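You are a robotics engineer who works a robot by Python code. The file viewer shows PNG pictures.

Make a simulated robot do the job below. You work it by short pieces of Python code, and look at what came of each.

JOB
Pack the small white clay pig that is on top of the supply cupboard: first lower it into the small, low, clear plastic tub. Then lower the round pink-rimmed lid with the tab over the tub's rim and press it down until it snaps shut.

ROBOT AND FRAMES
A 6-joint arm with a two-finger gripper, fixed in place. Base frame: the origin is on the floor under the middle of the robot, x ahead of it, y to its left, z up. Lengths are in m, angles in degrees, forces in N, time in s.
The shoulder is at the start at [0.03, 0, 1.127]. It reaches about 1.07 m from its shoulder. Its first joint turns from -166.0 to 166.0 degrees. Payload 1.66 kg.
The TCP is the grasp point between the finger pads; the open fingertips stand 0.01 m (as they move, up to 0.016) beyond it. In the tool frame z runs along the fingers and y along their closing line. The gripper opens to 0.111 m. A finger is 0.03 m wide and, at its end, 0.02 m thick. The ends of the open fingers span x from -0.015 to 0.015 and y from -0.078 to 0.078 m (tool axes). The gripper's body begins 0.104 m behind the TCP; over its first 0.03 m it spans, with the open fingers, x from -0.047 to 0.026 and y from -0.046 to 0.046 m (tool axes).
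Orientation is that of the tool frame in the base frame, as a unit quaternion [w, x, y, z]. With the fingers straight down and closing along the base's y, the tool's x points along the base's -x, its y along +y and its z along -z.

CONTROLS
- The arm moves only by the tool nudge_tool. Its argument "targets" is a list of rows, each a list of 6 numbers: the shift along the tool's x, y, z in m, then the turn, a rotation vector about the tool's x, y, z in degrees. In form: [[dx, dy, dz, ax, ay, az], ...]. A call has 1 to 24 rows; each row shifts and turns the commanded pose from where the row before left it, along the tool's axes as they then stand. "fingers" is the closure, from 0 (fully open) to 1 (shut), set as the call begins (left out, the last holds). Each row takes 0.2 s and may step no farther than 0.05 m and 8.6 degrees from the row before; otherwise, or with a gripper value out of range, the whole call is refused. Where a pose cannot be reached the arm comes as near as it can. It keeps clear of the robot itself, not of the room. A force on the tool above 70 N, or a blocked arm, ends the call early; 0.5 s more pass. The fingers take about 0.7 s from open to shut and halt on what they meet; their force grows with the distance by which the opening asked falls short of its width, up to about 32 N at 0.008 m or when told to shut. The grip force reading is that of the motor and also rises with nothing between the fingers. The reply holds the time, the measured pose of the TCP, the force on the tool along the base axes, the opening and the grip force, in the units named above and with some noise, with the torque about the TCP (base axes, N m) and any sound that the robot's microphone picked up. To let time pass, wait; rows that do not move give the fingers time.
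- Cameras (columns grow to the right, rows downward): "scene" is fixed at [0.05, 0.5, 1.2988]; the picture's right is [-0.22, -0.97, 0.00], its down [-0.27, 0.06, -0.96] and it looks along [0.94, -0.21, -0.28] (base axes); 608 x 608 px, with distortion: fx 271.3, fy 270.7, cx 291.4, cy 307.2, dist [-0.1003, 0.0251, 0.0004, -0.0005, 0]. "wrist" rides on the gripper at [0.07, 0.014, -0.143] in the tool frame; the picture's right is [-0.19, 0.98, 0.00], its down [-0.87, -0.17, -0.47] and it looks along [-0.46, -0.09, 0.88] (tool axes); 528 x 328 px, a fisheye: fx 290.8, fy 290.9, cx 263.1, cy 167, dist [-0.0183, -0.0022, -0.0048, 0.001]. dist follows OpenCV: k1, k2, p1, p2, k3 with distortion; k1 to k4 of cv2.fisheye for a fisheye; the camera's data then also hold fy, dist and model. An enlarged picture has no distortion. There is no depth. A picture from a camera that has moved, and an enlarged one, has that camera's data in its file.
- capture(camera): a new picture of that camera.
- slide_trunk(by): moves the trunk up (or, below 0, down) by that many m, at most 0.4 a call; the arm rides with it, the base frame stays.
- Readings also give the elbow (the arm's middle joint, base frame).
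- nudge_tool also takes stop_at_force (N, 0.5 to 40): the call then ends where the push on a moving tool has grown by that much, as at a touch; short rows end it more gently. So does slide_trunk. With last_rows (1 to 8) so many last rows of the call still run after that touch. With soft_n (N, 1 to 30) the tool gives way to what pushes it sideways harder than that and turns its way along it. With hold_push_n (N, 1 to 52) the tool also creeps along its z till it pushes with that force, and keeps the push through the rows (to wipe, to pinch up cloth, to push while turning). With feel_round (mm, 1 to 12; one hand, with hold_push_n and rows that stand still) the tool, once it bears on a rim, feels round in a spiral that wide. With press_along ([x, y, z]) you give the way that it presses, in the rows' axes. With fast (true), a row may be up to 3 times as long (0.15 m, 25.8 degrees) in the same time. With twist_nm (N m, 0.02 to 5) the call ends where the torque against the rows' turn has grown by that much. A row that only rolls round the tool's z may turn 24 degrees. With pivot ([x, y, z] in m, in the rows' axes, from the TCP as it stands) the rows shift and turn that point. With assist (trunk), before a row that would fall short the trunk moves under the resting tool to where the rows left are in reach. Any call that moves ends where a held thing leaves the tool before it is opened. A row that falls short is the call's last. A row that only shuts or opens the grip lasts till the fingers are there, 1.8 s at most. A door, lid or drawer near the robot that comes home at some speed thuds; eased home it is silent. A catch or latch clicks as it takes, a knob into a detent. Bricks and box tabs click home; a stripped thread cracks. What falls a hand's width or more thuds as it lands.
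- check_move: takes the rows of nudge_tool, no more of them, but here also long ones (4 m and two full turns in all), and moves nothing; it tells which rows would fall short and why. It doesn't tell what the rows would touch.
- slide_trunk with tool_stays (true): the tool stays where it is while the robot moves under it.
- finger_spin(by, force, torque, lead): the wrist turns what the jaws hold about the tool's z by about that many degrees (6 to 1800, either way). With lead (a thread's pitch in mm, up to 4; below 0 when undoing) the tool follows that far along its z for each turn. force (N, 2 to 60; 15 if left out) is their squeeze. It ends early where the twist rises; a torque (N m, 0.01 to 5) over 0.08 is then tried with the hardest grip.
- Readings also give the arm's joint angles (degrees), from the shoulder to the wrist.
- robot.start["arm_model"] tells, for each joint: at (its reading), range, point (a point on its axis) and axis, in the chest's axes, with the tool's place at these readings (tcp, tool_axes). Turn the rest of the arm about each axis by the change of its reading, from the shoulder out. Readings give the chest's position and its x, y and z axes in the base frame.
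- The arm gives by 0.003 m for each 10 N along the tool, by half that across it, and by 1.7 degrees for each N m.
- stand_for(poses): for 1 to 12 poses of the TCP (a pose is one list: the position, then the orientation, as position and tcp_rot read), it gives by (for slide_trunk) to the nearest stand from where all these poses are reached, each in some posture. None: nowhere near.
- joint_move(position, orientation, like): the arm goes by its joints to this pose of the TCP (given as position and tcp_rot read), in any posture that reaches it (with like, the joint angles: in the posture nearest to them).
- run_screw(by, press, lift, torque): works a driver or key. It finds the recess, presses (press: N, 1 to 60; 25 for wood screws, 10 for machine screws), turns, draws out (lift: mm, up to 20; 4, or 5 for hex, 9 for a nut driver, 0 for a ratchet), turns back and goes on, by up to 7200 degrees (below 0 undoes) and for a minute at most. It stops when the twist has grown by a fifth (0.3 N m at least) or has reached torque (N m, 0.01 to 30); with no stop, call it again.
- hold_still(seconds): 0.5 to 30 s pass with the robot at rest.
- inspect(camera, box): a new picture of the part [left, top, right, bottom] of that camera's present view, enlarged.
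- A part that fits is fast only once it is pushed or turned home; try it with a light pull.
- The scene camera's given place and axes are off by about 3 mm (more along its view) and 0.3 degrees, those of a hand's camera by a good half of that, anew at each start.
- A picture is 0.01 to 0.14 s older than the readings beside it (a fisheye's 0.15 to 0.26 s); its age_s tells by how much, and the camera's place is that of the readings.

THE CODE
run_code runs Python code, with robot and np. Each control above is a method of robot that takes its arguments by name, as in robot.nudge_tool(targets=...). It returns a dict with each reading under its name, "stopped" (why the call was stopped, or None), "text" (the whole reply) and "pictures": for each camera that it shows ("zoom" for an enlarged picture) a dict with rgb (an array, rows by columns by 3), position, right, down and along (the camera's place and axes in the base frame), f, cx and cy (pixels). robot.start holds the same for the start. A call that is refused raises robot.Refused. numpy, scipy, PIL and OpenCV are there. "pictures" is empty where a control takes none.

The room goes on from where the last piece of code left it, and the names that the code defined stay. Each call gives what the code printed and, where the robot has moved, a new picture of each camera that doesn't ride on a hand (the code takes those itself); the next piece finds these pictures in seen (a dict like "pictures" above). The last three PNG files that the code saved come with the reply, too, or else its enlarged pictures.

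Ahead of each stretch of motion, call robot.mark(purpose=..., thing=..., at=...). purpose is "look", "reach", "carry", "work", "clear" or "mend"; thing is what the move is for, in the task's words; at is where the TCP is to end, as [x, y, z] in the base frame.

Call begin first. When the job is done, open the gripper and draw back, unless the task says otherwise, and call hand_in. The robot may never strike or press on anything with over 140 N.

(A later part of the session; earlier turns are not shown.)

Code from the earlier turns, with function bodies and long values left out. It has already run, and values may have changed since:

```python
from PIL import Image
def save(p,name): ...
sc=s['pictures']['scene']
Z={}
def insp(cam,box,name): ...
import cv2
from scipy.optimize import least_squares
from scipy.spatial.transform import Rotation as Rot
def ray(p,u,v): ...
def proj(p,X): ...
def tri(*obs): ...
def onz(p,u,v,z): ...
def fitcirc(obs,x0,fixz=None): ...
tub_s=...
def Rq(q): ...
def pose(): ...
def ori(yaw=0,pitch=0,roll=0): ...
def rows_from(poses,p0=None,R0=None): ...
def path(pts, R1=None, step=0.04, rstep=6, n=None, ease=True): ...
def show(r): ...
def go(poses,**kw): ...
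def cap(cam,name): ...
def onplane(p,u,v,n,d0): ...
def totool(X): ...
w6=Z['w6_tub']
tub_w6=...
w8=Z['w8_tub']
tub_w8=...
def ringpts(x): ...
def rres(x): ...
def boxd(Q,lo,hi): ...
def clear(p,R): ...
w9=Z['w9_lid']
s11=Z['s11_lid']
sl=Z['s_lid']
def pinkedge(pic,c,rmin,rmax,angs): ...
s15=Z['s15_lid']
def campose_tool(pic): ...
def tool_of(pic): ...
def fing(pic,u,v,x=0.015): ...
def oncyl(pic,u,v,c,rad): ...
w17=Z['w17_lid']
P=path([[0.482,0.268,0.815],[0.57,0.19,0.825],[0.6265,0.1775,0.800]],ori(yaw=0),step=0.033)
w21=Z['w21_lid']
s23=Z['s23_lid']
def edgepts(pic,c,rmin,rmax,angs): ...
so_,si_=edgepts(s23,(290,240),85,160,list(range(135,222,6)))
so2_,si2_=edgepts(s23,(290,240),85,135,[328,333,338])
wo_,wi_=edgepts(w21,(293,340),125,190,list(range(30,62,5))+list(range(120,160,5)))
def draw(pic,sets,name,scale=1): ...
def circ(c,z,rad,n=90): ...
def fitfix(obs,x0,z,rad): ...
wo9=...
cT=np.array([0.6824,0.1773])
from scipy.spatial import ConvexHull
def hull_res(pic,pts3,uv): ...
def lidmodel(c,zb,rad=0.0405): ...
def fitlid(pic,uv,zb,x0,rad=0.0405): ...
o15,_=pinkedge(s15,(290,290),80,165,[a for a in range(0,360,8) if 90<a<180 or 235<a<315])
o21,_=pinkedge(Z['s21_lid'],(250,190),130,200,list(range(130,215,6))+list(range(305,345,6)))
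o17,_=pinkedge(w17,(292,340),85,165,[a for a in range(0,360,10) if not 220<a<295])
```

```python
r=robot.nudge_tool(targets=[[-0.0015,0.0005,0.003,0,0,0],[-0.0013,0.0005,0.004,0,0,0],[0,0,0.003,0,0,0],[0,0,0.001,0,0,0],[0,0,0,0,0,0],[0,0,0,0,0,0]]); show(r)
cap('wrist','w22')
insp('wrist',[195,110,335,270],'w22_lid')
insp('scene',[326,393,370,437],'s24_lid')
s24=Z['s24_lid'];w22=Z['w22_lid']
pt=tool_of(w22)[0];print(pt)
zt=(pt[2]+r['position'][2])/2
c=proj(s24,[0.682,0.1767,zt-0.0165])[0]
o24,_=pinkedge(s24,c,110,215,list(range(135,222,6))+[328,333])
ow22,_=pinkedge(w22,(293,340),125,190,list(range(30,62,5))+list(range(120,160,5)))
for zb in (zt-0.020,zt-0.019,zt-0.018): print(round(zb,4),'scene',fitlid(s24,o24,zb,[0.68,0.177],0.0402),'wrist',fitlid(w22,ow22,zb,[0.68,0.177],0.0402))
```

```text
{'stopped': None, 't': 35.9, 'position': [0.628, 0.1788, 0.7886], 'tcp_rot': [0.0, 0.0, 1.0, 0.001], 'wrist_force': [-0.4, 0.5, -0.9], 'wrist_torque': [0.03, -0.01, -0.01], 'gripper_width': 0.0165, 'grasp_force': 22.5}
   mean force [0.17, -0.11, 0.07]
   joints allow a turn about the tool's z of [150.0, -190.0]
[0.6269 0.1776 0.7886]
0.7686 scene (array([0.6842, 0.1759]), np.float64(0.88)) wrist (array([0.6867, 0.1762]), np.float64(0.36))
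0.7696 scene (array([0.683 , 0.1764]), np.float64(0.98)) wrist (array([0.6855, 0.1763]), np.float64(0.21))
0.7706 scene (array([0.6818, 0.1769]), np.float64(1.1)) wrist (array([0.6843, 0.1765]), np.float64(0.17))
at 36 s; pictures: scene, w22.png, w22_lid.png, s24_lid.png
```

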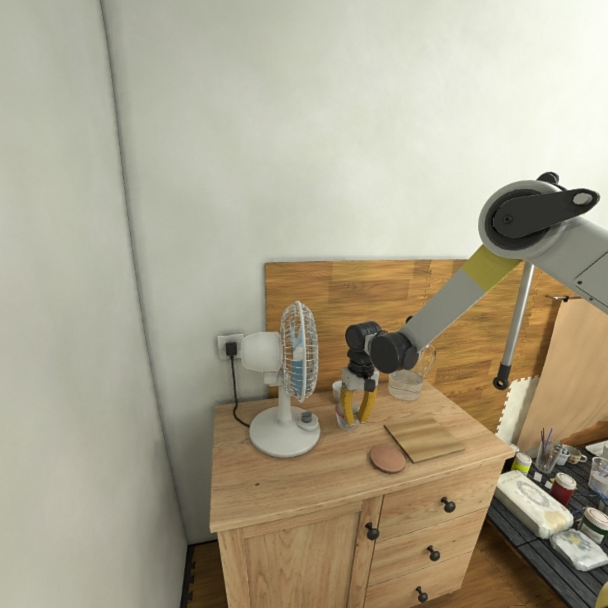

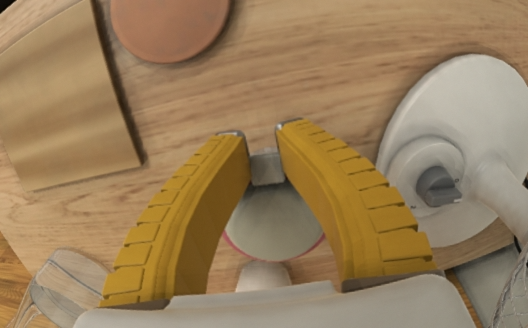

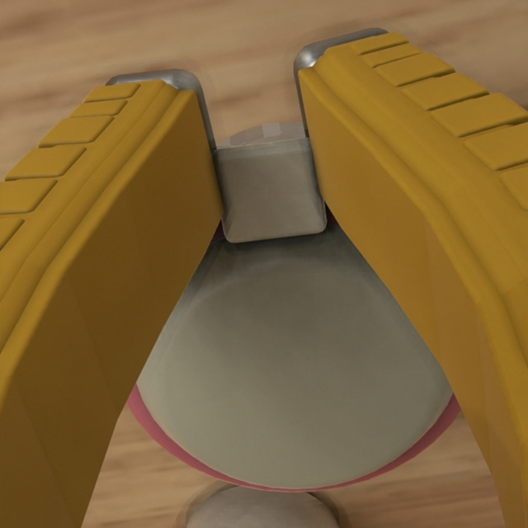

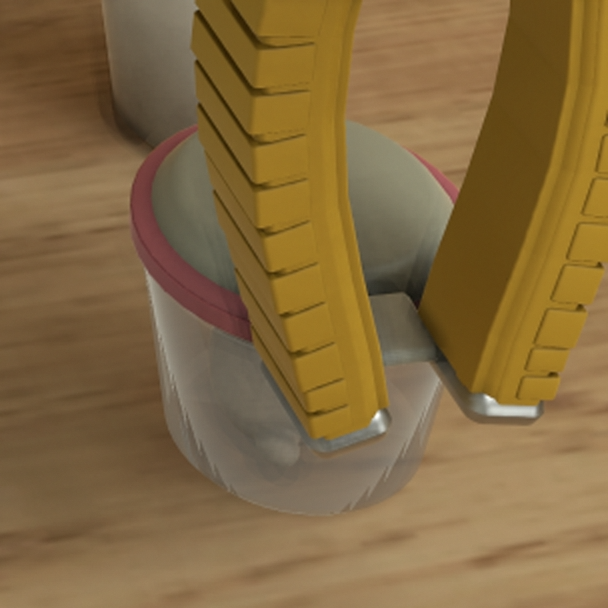

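```python
r=robot.nudge_tool(targets=[[0,0,0.001,0,0,0]]*9,stop_at_force=2.5); show(r)
cap('wrist','w23')
insp('wrist',[195,110,335,270],'w23_lid')
insp('scene',[326,393,370,437],'s25_lid')
s25=Z['s25_lid'];w23=Z['w23_lid']
pt=tool_of(w23)[0];print(pt)
zt=(pt[2]+r['position'][2])/2
c=proj(s25,[0.682,0.1767,zt-0.0165])[0]
o25,_=pinkedge(s25,c,110,215,list(range(135,222,6))+[328,333])
ow23,_=pinkedge(w23,(293,340),125,190,list(range(30,62,5))+list(range(120,160,5)))
for zb in (zt-0.020,zt-0.019,zt-0.018): print(round(zb,4),'scene',fitlid(s25,o25,zb,[0.68,0.177],0.0402),'wrist',fitlid(w23,ow23,zb,[0.68,0.177],0.0402))
```

```text
{'stopped': "stopped in row 9: the force on the tool changed by as much as was asked; the commanded pose now lies on the row's line, as far along as the tool got", 't': 38.4, 'position': [0.6273, 0.1791, 0.7812], 'tcp_rot': [0.001, 0.0, 1.0, 0.001], 'wrist_force': [0.2, 0.2, 1.9], 'wrist_torque': [-0.02, -0.01, 0.01], 'gripper_width': 0.0167, 'grasp_force': 22.5}
   joints allow a turn about the tool's z of [150.0, -190.0]
   stopped in row 9 the force on the tool changed by as much as was asked; the commanded pose now lies on the row's line, as far along as the tool got
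[0.6262 0.178  0.7829]
0.7621 scene (array([0.6838, 0.1757]), np.float64(0.87)) wrist (array([0.6881, 0.1762]), np.float64(0.52))
0.7631 scene (array([0.6825, 0.1763]), np.float64(0.88)) wrist (array([0.6869, 0.1764]), np.float64(0.33))
0.7641 scene (array([0.6813, 0.1768]), np.float64(0.91)) wrist (array([0.6858, 0.1765]), np.float64(0.18))
at 38 s; pictures: scene, w23.png, w23_lid.png, s25_lid.png
```

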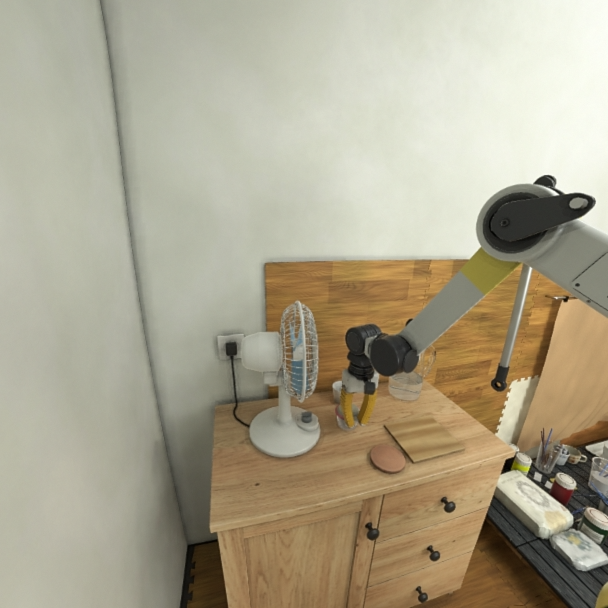

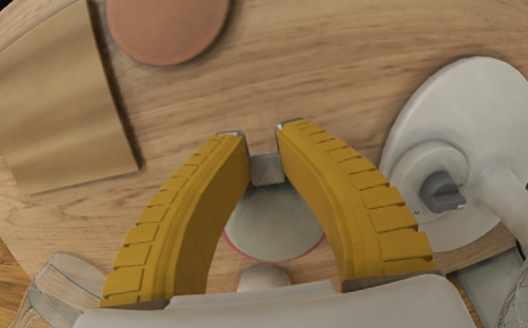

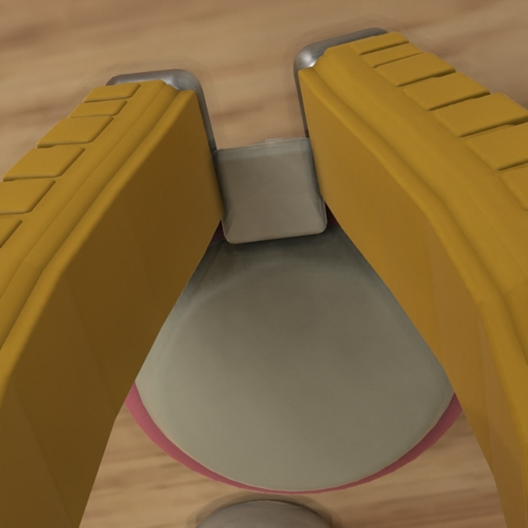

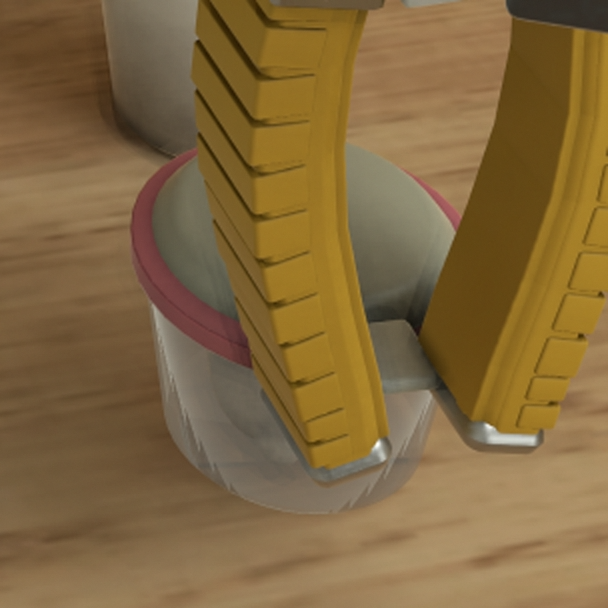

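```python
robot.mark(purpose='clear',thing='tab of the round pink-rimmed lid',at=[0.627,0.178,0.805])
r=robot.nudge_tool(targets=[[0,0,0,0,0,0]]*3+[[0.0005,0,-0.004,0,0,0],[0,0,-0.009,0,0,0],[0,0,-0.010,0,0,0]],fingers=0.68); show(r)
cap('wrist','w24')
insp('wrist',[195,100,335,260],'w24_lid')
insp('scene',[326,393,370,437],'s26_lid')
```

```text
{'stopped': None, 't': 40.5, 'position': [0.6276, 0.1793, 0.8065], 'tcp_rot': [0.0, 0.001, 1.0, 0.001], 'wrist_force': [-0.3, 0.3, 0.8], 'wrist_torque': [0.01, -0.01, 0.05], 'gripper_width': 0.0356, 'grasp_force': 1.8}
   joints allow a turn about the tool's z of [150.0, -180.0]
   heard snap
at 40 s; pictures: scene, w24.png, w24_lid.png, s26_lid.png
```

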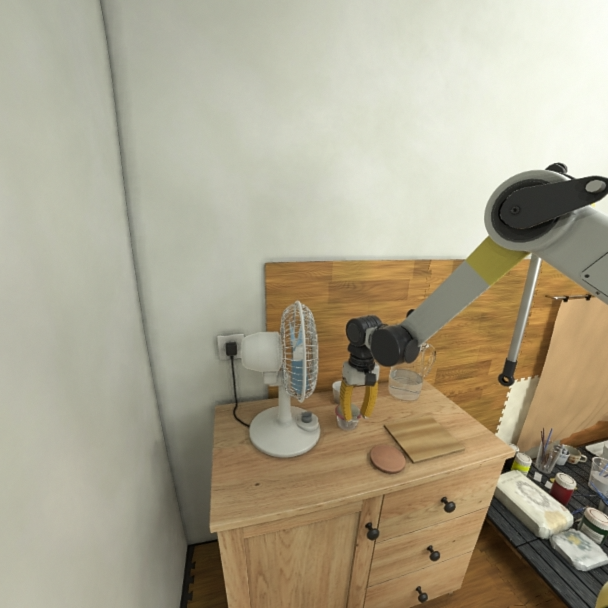

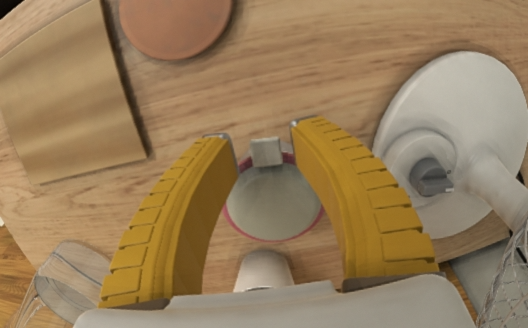

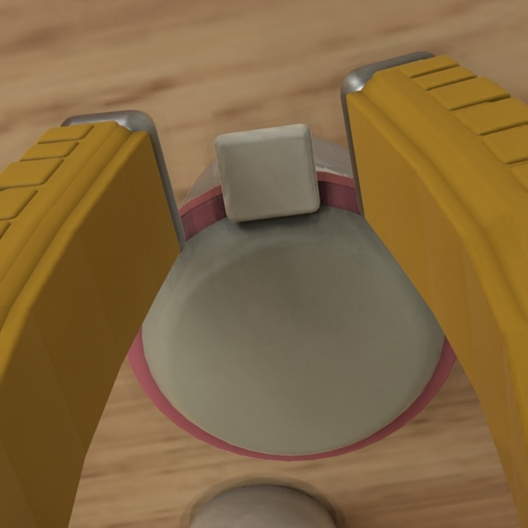

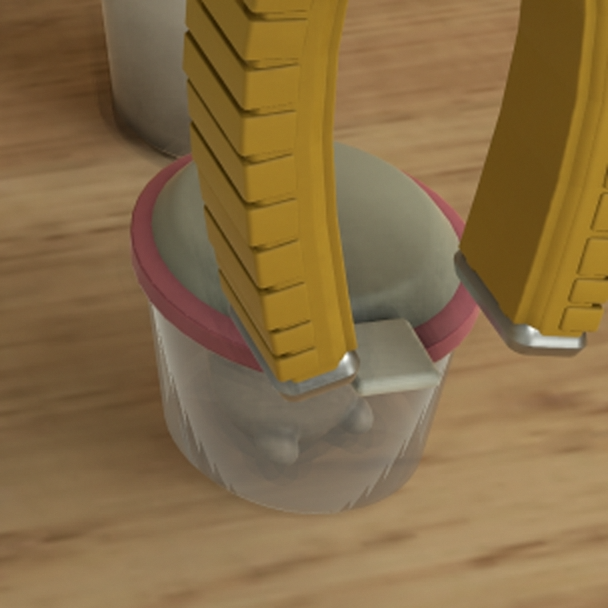

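```python
s26=Z['s26_lid'];w24=Z['w24_lid']
c=proj(s26,[0.682,0.1767,0.7655])[0]
o26,_=pinkedge(s26,c,110,215,list(range(120,222,6))+[328,333,338,15,22,29])
for zb in (0.762,0.763,0.764): print(zb,fitlid(s26,o26,zb,[0.68,0.177],0.0402))
draw(s26,[(o26,(0,255,0)),(proj(s26,circ([0.6823,0.1766],0.763,0.0402)),(0,0,255)),(proj(s26,circ([0.6824,0.1767],0.718,0.0296)),(255,255,0))],'ov_s.png',1)
robot.mark(purpose='reach',thing='round pink-rimmed lid with the tab',at=[0.6825,0.177,0.793])
p,R=pose()
P=path([[0.65,0.1785,0.812],[0.681,0.1778,0.812],[0.6828,0.1776,0.799]],ori(yaw=0),step=0.02)
for q in P: print(q[0],clear(*q))
r=go(P,fingers=0.97)
cap('wrist','w25')
insp('scene',[326,393,370,437],'s27_lid')
print(tool_of(Z['w25'])[0])
```

```text
0.762 (array([0.6834, 0.1758]), np.float64(1.88))
0.763 (array([0.6822, 0.1763]), np.float64(2.06))
0.764 (array([0.681 , 0.1768]), np.float64(2.26))
[0.6393 0.1789 0.8087] (np.float64(0.04), np.float64(0.048))
[0.6572 0.1784 0.81  ] (np.float64(0.036), np.float64(0.043))
[0.675  0.1779 0.8071] (np.float64(0.035), np.float64(0.043))
[0.6828 0.1776 0.799 ] (np.float64(0.036), np.float64(0.043))
{'stopped': None, 't': 41.7, 'position': [0.6825, 0.1748, 0.7965], 'tcp_rot': [0.0, 0.001, 1.0, 0.001], 'wrist_force': [0.7, -0.6, -0.3], 'wrist_torque': [0.0, 0.01, 0.0], 'gripper_width': 0.0042, 'grasp_force': 2.5}
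   joints allow a turn about the tool's z of [150.0, -180.0]
[0.6807 0.1745 0.7984]
at 42 s; pictures: scene, ov_s.png, w25.png, s27_lid.png
```

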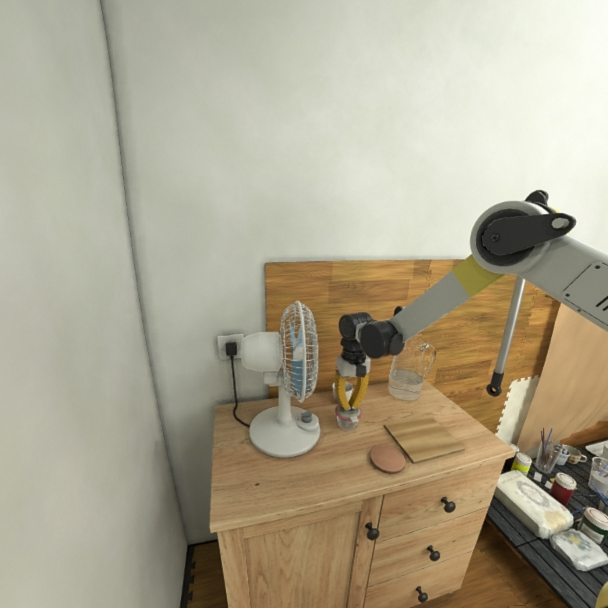

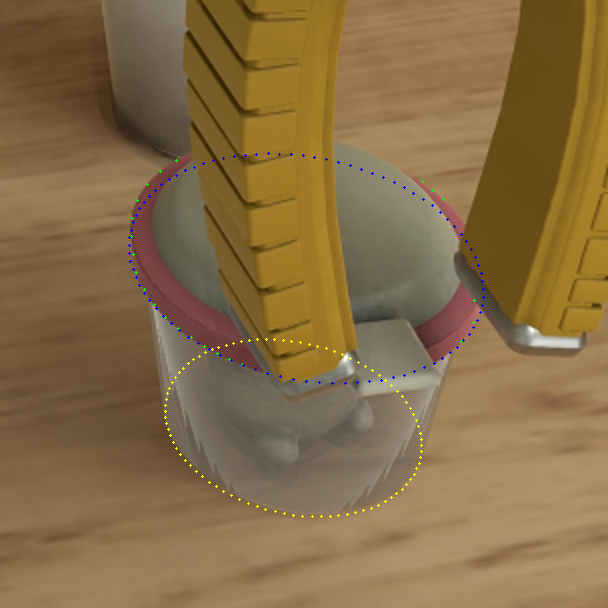

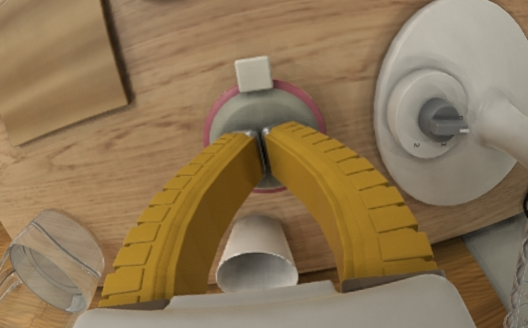

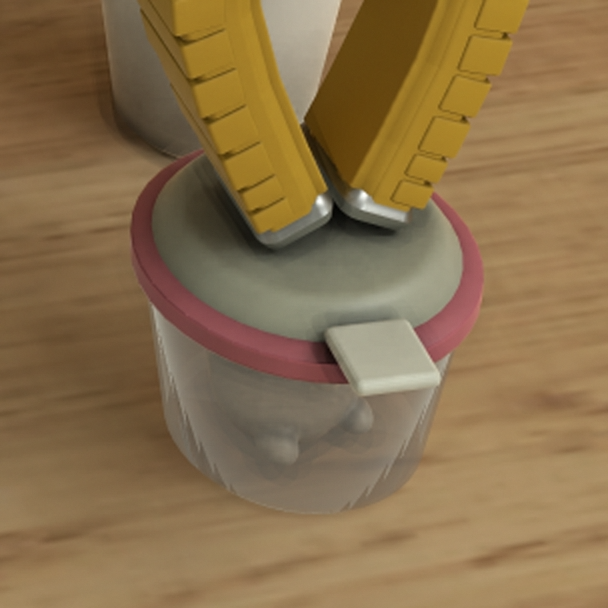

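```python
robot.mark(purpose='work',thing='round pink-rimmed lid with the tab',at=[0.6825,0.177,0.791])
rows=[[0,0.0015,0.002,0,0,0],[0,0.0005,0.002,0,0,0]]+[[0,0,0.002,0,0,0]]*9
r=robot.nudge_tool(targets=rows,stop_at_force=24); show(r)
cap('wrist','w26')
insp('scene',[326,393,370,437],'s28_lid')
print(tool_of(Z['w26'])[0])
s28=Z['s28_lid'];s27=Z['s27_lid']
ang=list(range(95,222,6))+list(range(330,360,6))+list(range(0,30,6))
for nm,s_ in (('before',s27),('pressed',s28)):
    o_,_=pinkedge(s_,c,95,215,ang)
    print(nm,[ (zb,)+fitlid(s_,o_,zb,[0.68,0.177],0.0402) for zb in (0.762,0.763)])
```

```text
{'stopped': "stopped in row 11: the force on the tool changed by as much as was asked; the commanded pose now lies on the row's line, as far along as the tool got", 't': 44.3, 'position': [0.6822, 0.1776, 0.7912], 'tcp_rot': [0.001, 0.0, 1.0, 0.001], 'wrist_force': [0.3, -0.9, 9.9], 'wrist_torque': [0.01, -0.03, 0.0], 'gripper_width': 0.0001, 'grasp_force': 26.9}
   joints allow a turn about the tool's z of [150.0, -180.0]
   stopped in row 11 the force on the tool changed by as much as was asked; the commanded pose now lies on the row's line, as far along as the tool got
[0.6817 0.1772 0.7913]
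before [(0.762, array([0.6833, 0.1759]), np.float64(5.02)), (0.763, array([0.6821, 0.1764]), np.float64(5.02))]
pressed [(0.762, array([0.6828, 0.1768]), np.float64(5.52)), (0.763, array([0.6816, 0.1773]), np.float64(5.51))]
at 44 s; pictures: scene, w26.png, s28_lid.png
```

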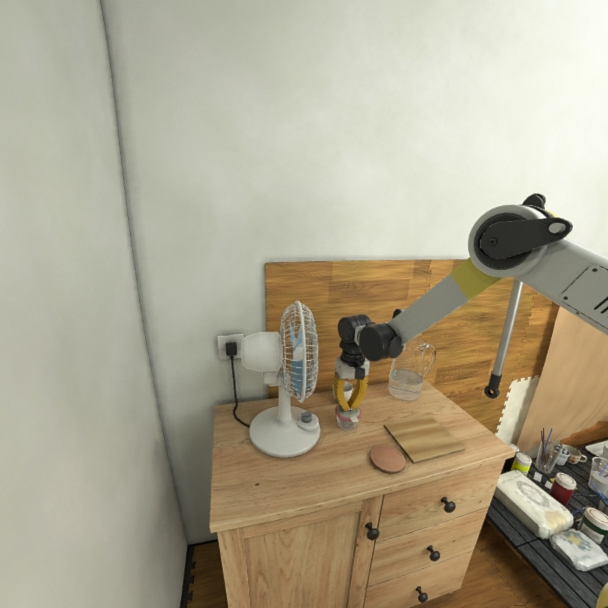

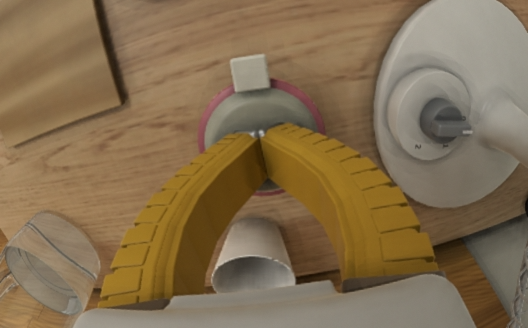

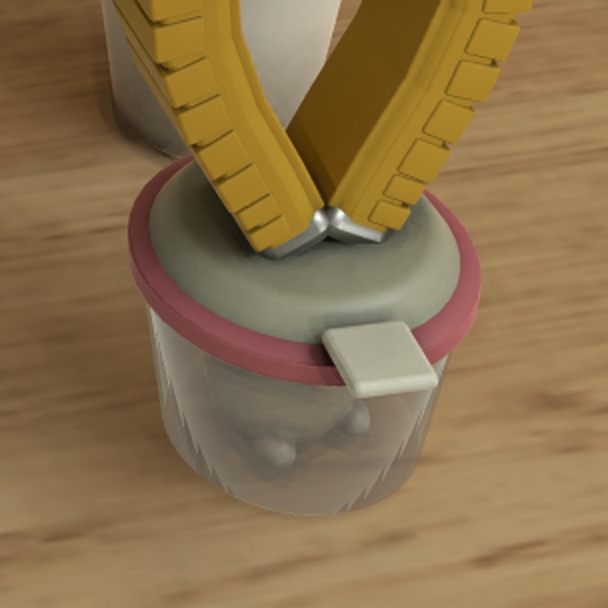

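```python
robot.mark(purpose='clear',thing='round pink-rimmed lid with the tab',at=[0.56,0.12,0.90])
r=robot.nudge_tool(targets=[[0,0,-0.005,0,0,0],[0,0,-0.010,0,0,0],[0.002,-0.001,-0.012,0,0,0]]); show(r)
P=path([[0.665,0.165,0.865],[0.56,0.12,0.90]],ori(yaw=0),step=0.04)
cl=[clear(*q) for q in P]; print(min(min(c_) for c_ in cl))
r=go(P,fingers=0.0)
cap('wrist','w27')
cc=proj(Z['w27'],[0.682,0.177,0.75])[0]; print(cc)
insp('wrist',[int(cc[0])-55,int(cc[1])-55,int(cc[0])+55,int(cc[1])+55],'w27_tub')
insp('scene',[326,393,370,437],'s29_lid')
```

```text
{'stopped': 'stopped in row 3: the held thing left the tool; the commanded pose is now the measured one', 't': 45.3, 'position': [0.6832, 0.1769, 0.7991], 'tcp_rot': [0.001, 0.0, 1.0, 0.001], 'wrist_force': [-0.3, 0.9, 0.3], 'wrist_torque': [0.0, -0.03, -0.05], 'gripper_width': 0.0048, 'grasp_force': 2.9}
   joints allow a turn about the tool's z of [150.0, -180.0]
   stopped in row 3 the held thing left the tool; the commanded pose is now the measured one
0.037
{'stopped': None, 't': 47.2, 'position': [0.5601, 0.1215, 0.8993], 'tcp_rot': [0.0, 0.0, 1.0, 0.001], 'wrist_force': [-0.4, 0.6, -0.2], 'wrist_torque': [-0.01, -0.03, 0.01], 'gripper_width': 0.1106, 'grasp_force': 0.0}
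   joints allow a turn about the tool's z of [160.0, -180.0]
[326.9431 183.9069]
at 47 s; pictures: scene, w27.png, w27_tub.png, s29_lid.png
```

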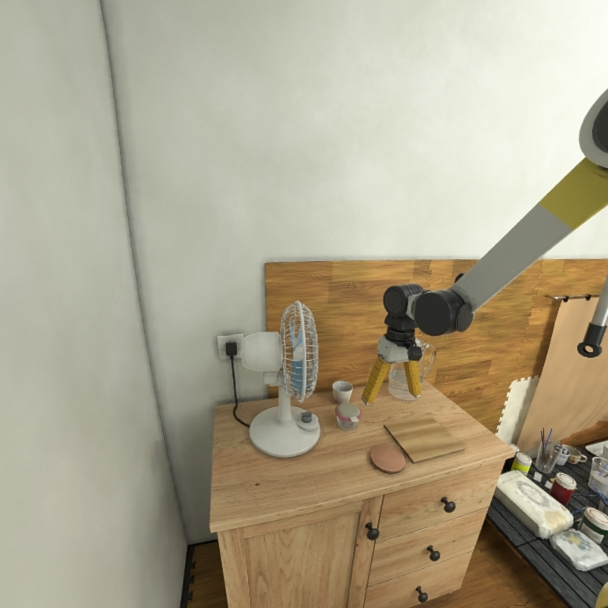

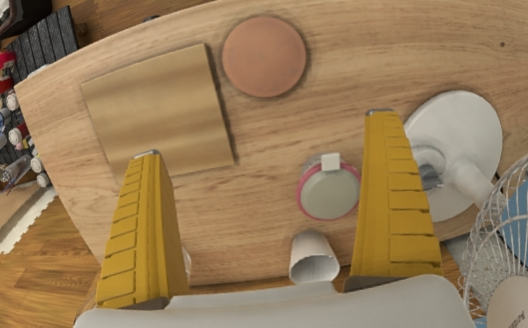

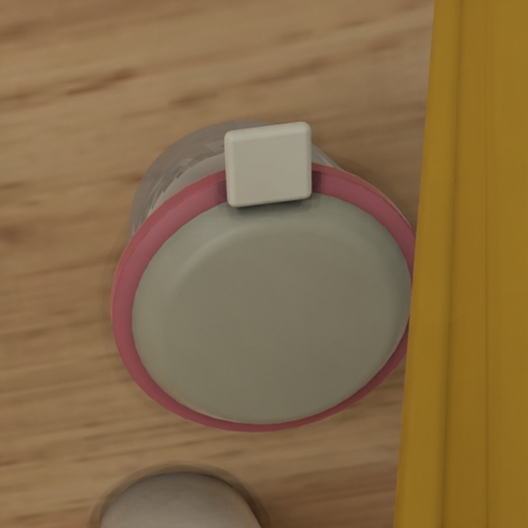

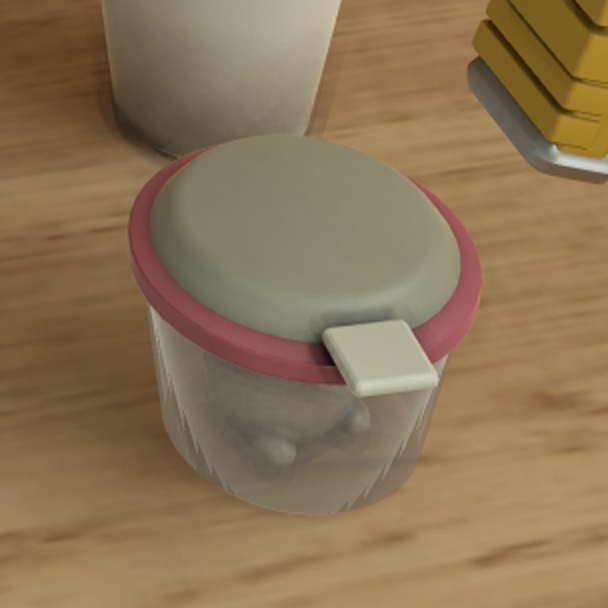

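```python
s29=Z['s29_lid'];w27=Z['w27_tub']
os_,_=pinkedge(s29,(303,262),95,215,list(range(95,228,6))+list(range(325,360,6))+list(range(0,36,6)))
ow_,_=pinkedge(w27,(270,300),105,185,list(range(40,240,8))+list(range(300,335,8)))
def model(x):
    Q=lidmodel([0,0],0,0.0402); return Rot.from_rotvec([x[3],x[4],0]).apply(Q)+x[:3]
def res(x): return np.r_[hull_res(s29,model(x),os_),hull_res(w27,model(x),ow_)]
o=least_squares(res,[0.682,0.177,0.763,0.001,0.001],x_scale=[.001]*3+[.02]*2,loss='soft_l1',f_scale=0.7)
print('lid centre',o.x[:3],'tilt deg',np.degrees(o.x[3:]),'median res px',np.median(np.abs(o.fun)))
print('tub bottom',fitfix([(s29,[(163,425),(190,470),(240,500),(305,514),(360,506),(400,485)])],[0.68,0.177],0.718,0.0296))
a=np.array(sc['rgb']); b=np.array(robot.capture(camera='scene')['pictures']['scene']['rgb'])
Image.fromarray(np.hstack([a[290:540,200:520],b[290:540,200:520]]).astype(np.uint8)).resize((1600,625),Image.LANCZOS).save('cmp.png')
```

```text
lid centre [0.6842 0.177  0.7627] tilt deg [ 0.7793 -2.7475] median res px 1.3450659092784036
tub bottom (array([0.6832, 0.1776]), np.float64(0.00025))
at 47 s; pictures: cmp.png
```

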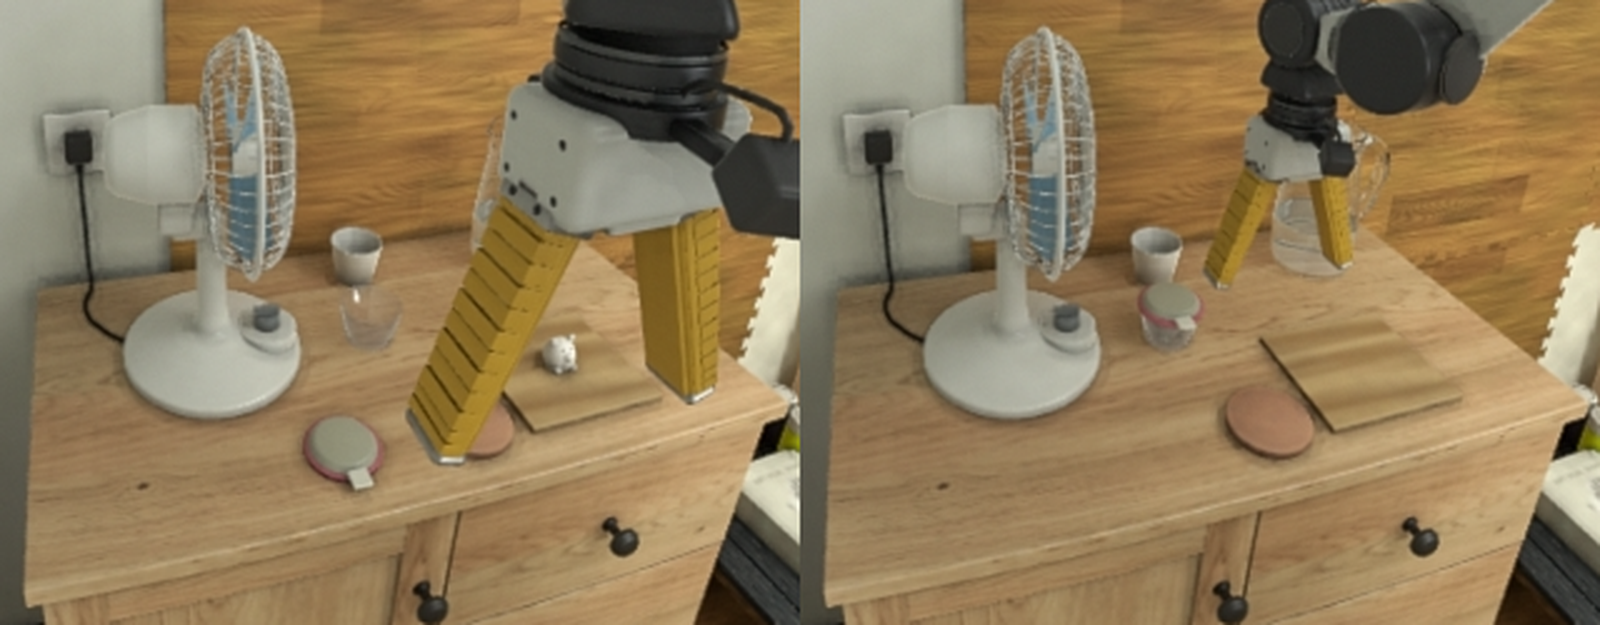

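```python
def pinkcontour(pic,thr=None):
    im=cv2.GaussianBlur(pic['rgb'].astype(np.float32),(0,0),1.0)
    m=(im[...,0]+im[...,2]*0.6-1.6*im[...,1])/(im.sum(2)+1)
    bg=np.median(m); top=np.percentile(m,98.5); t=(bg+top)/2
    mask=(m>t).astype(np.uint8); mask=cv2.morphologyEx(mask,cv2.MORPH_OPEN,np.ones((3,3)))
    n,lab,st,_=cv2.connectedComponentsWithStats(mask)
    keep=np.isin(lab,[i for i in range(1,n) if st[i,4]>250]).astype(np.uint8)
    cs,_=cv2.findContours(keep,cv2.RETR_LIST,cv2.CHAIN_APPROX_NONE); pts=np.vstack([c_[:,0] for c_ in cs]).astype(float)
    H=ConvexHull(pts); d=(pts@H.equations[:,:2].T+H.equations[:,2]).max(1)
    return pts[d>-1.0][::4]
def fit1(pic,c0,zb,free_tilt=True,rad=None,h=0.0048):
    uv=pinkcontour(pic)
    def mod(x):
        Q=np.vstack([circ([0,0],0,x[2],240),circ([0,0],h,x[2],240)])
        return Rot.from_rotvec([x[3],x[4],0] if free_tilt else [0,0,0]).apply(Q)+[x[0],x[1],zb]
    o=least_squares(lambda x:hull_res(pic,mod(x),uv),[c0[0],c0[1],0.0402,0.002,0.002],x_scale=[.001]*3+[.02]*2,loss='soft_l1',f_scale=0.7)
    return o.x[:3].round(4),np.degrees(o.x[3:]).round(2),round(float(np.median(np.abs(o.fun))),2),len(uv)
for nm,pic,c0,zb in [('scene flat',sl,(0.53,0.271),0.718),('scene flat2',s11,(0.53,0.271),0.718),('scene on tub',s29,(0.683,0.177),0.763),('wrist flat',w9,(0.53,0.271),0.718),('wrist flat2',w17,(0.53,0.271),0.718),('wrist on tub',w27,(0.683,0.177),0.763)]:
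    print(nm,fit1(pic,c0,zb),'| level:',fit1(pic,c0,zb,False))
draw(s29,[(pinkcontour(s29),(0,255,0)),(proj(s29,circ([0.6823,0.1773],0.763,0.0402)),(0,0,255)),(proj(s29,circ([0.6823,0.1773],0.7678,0.0402)),(255,255,0))],'ov_s.png',2)
```

```text
scene flat (array([0.5299, 0.2715, 0.0398]), array([0.21, 0.15]), 0.26, 184) | level: (array([0.5299, 0.2715, 0.0398]), array([0.11, 0.11]), 0.29, 184)
scene flat2 (array([0.5299, 0.2716, 0.0398]), array([0.15, 0.05]), 0.22, 139) | level: (array([0.5299, 0.2715, 0.0397]), array([0.11, 0.11]), 0.21, 139)
scene on tub (array([0.6819, 0.1774, 0.0397]), array([ 0.15, -0.24]), 0.3, 142) | level: (array([0.6819, 0.1774, 0.0397]), array([0.11, 0.11]), 0.36, 142)
wrist flat (array([0.5302, 0.2706, 0.0405]), array([0.94, 0.98]), 0.29, 200) | level: (array([0.5301, 0.2707, 0.0404]), array([0.11, 0.11]), 0.43, 200)
wrist flat2 (array([0.5303, 0.2711, 0.0402]), array([-0.66,  0.47]), 0.27, 170) | level: (array([0.5303, 0.2711, 0.0401]), array([0.11, 0.11]), 0.42, 170)
wrist on tub (array([0.6853, 0.1777, 0.0401]), array([-0.  , -0.28]), 0.34, 173) | level: (array([0.6853, 0.1777, 0.0402]), array([0.11, 0.11]), 0.32, 173)
at 47 s; pictures: ov_s.png
```

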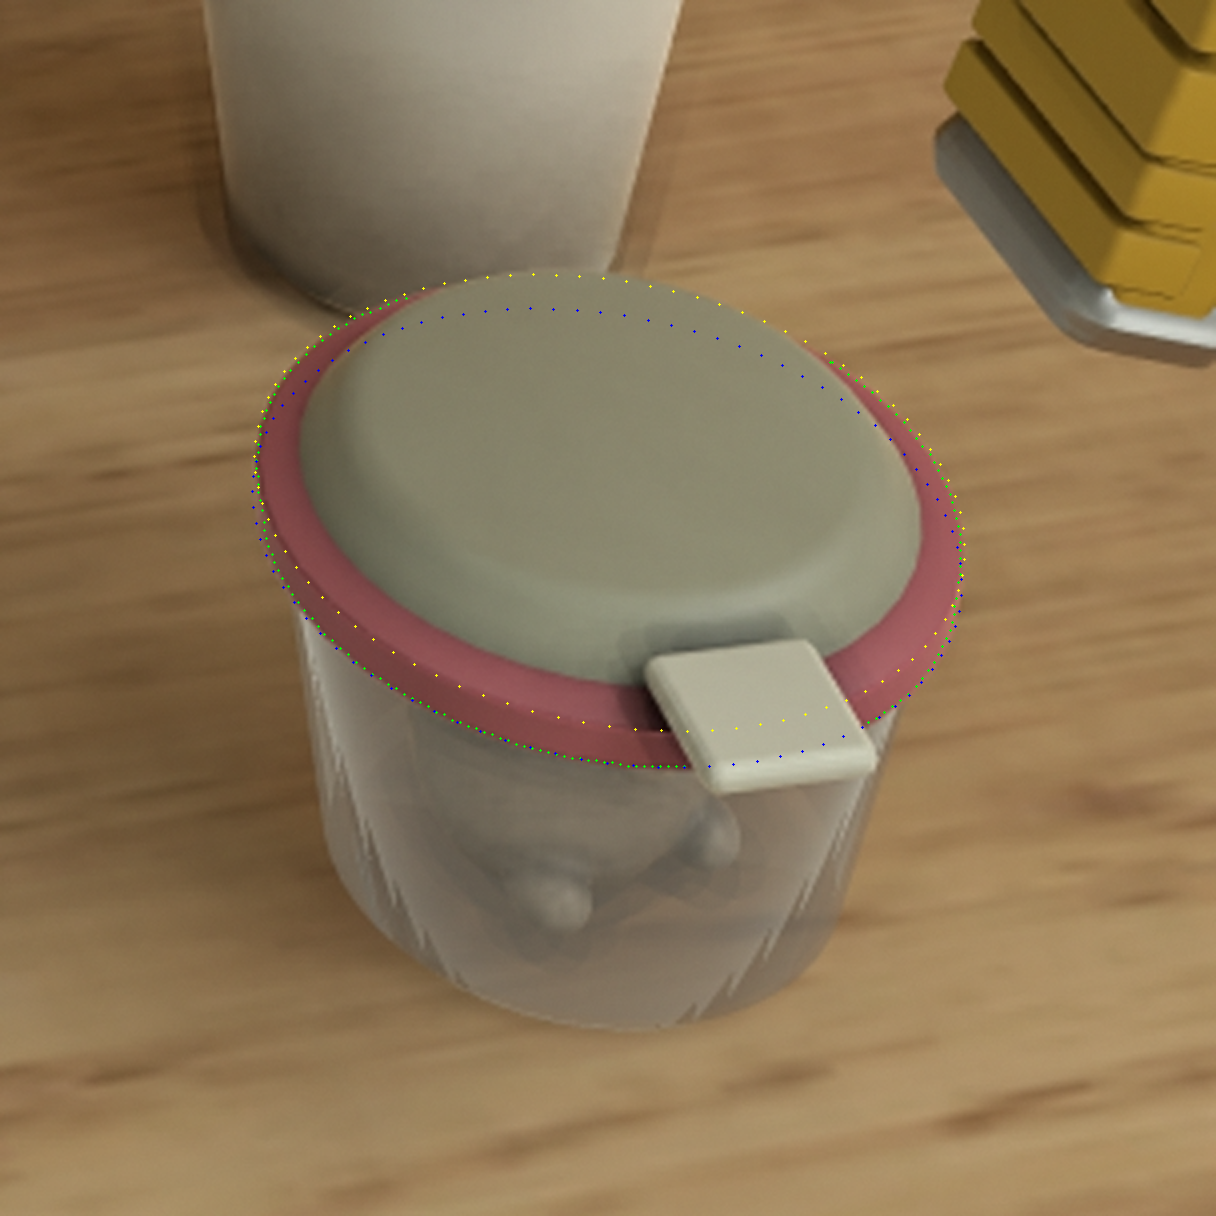

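Request:
hand_in()

```text
Handed in.
```

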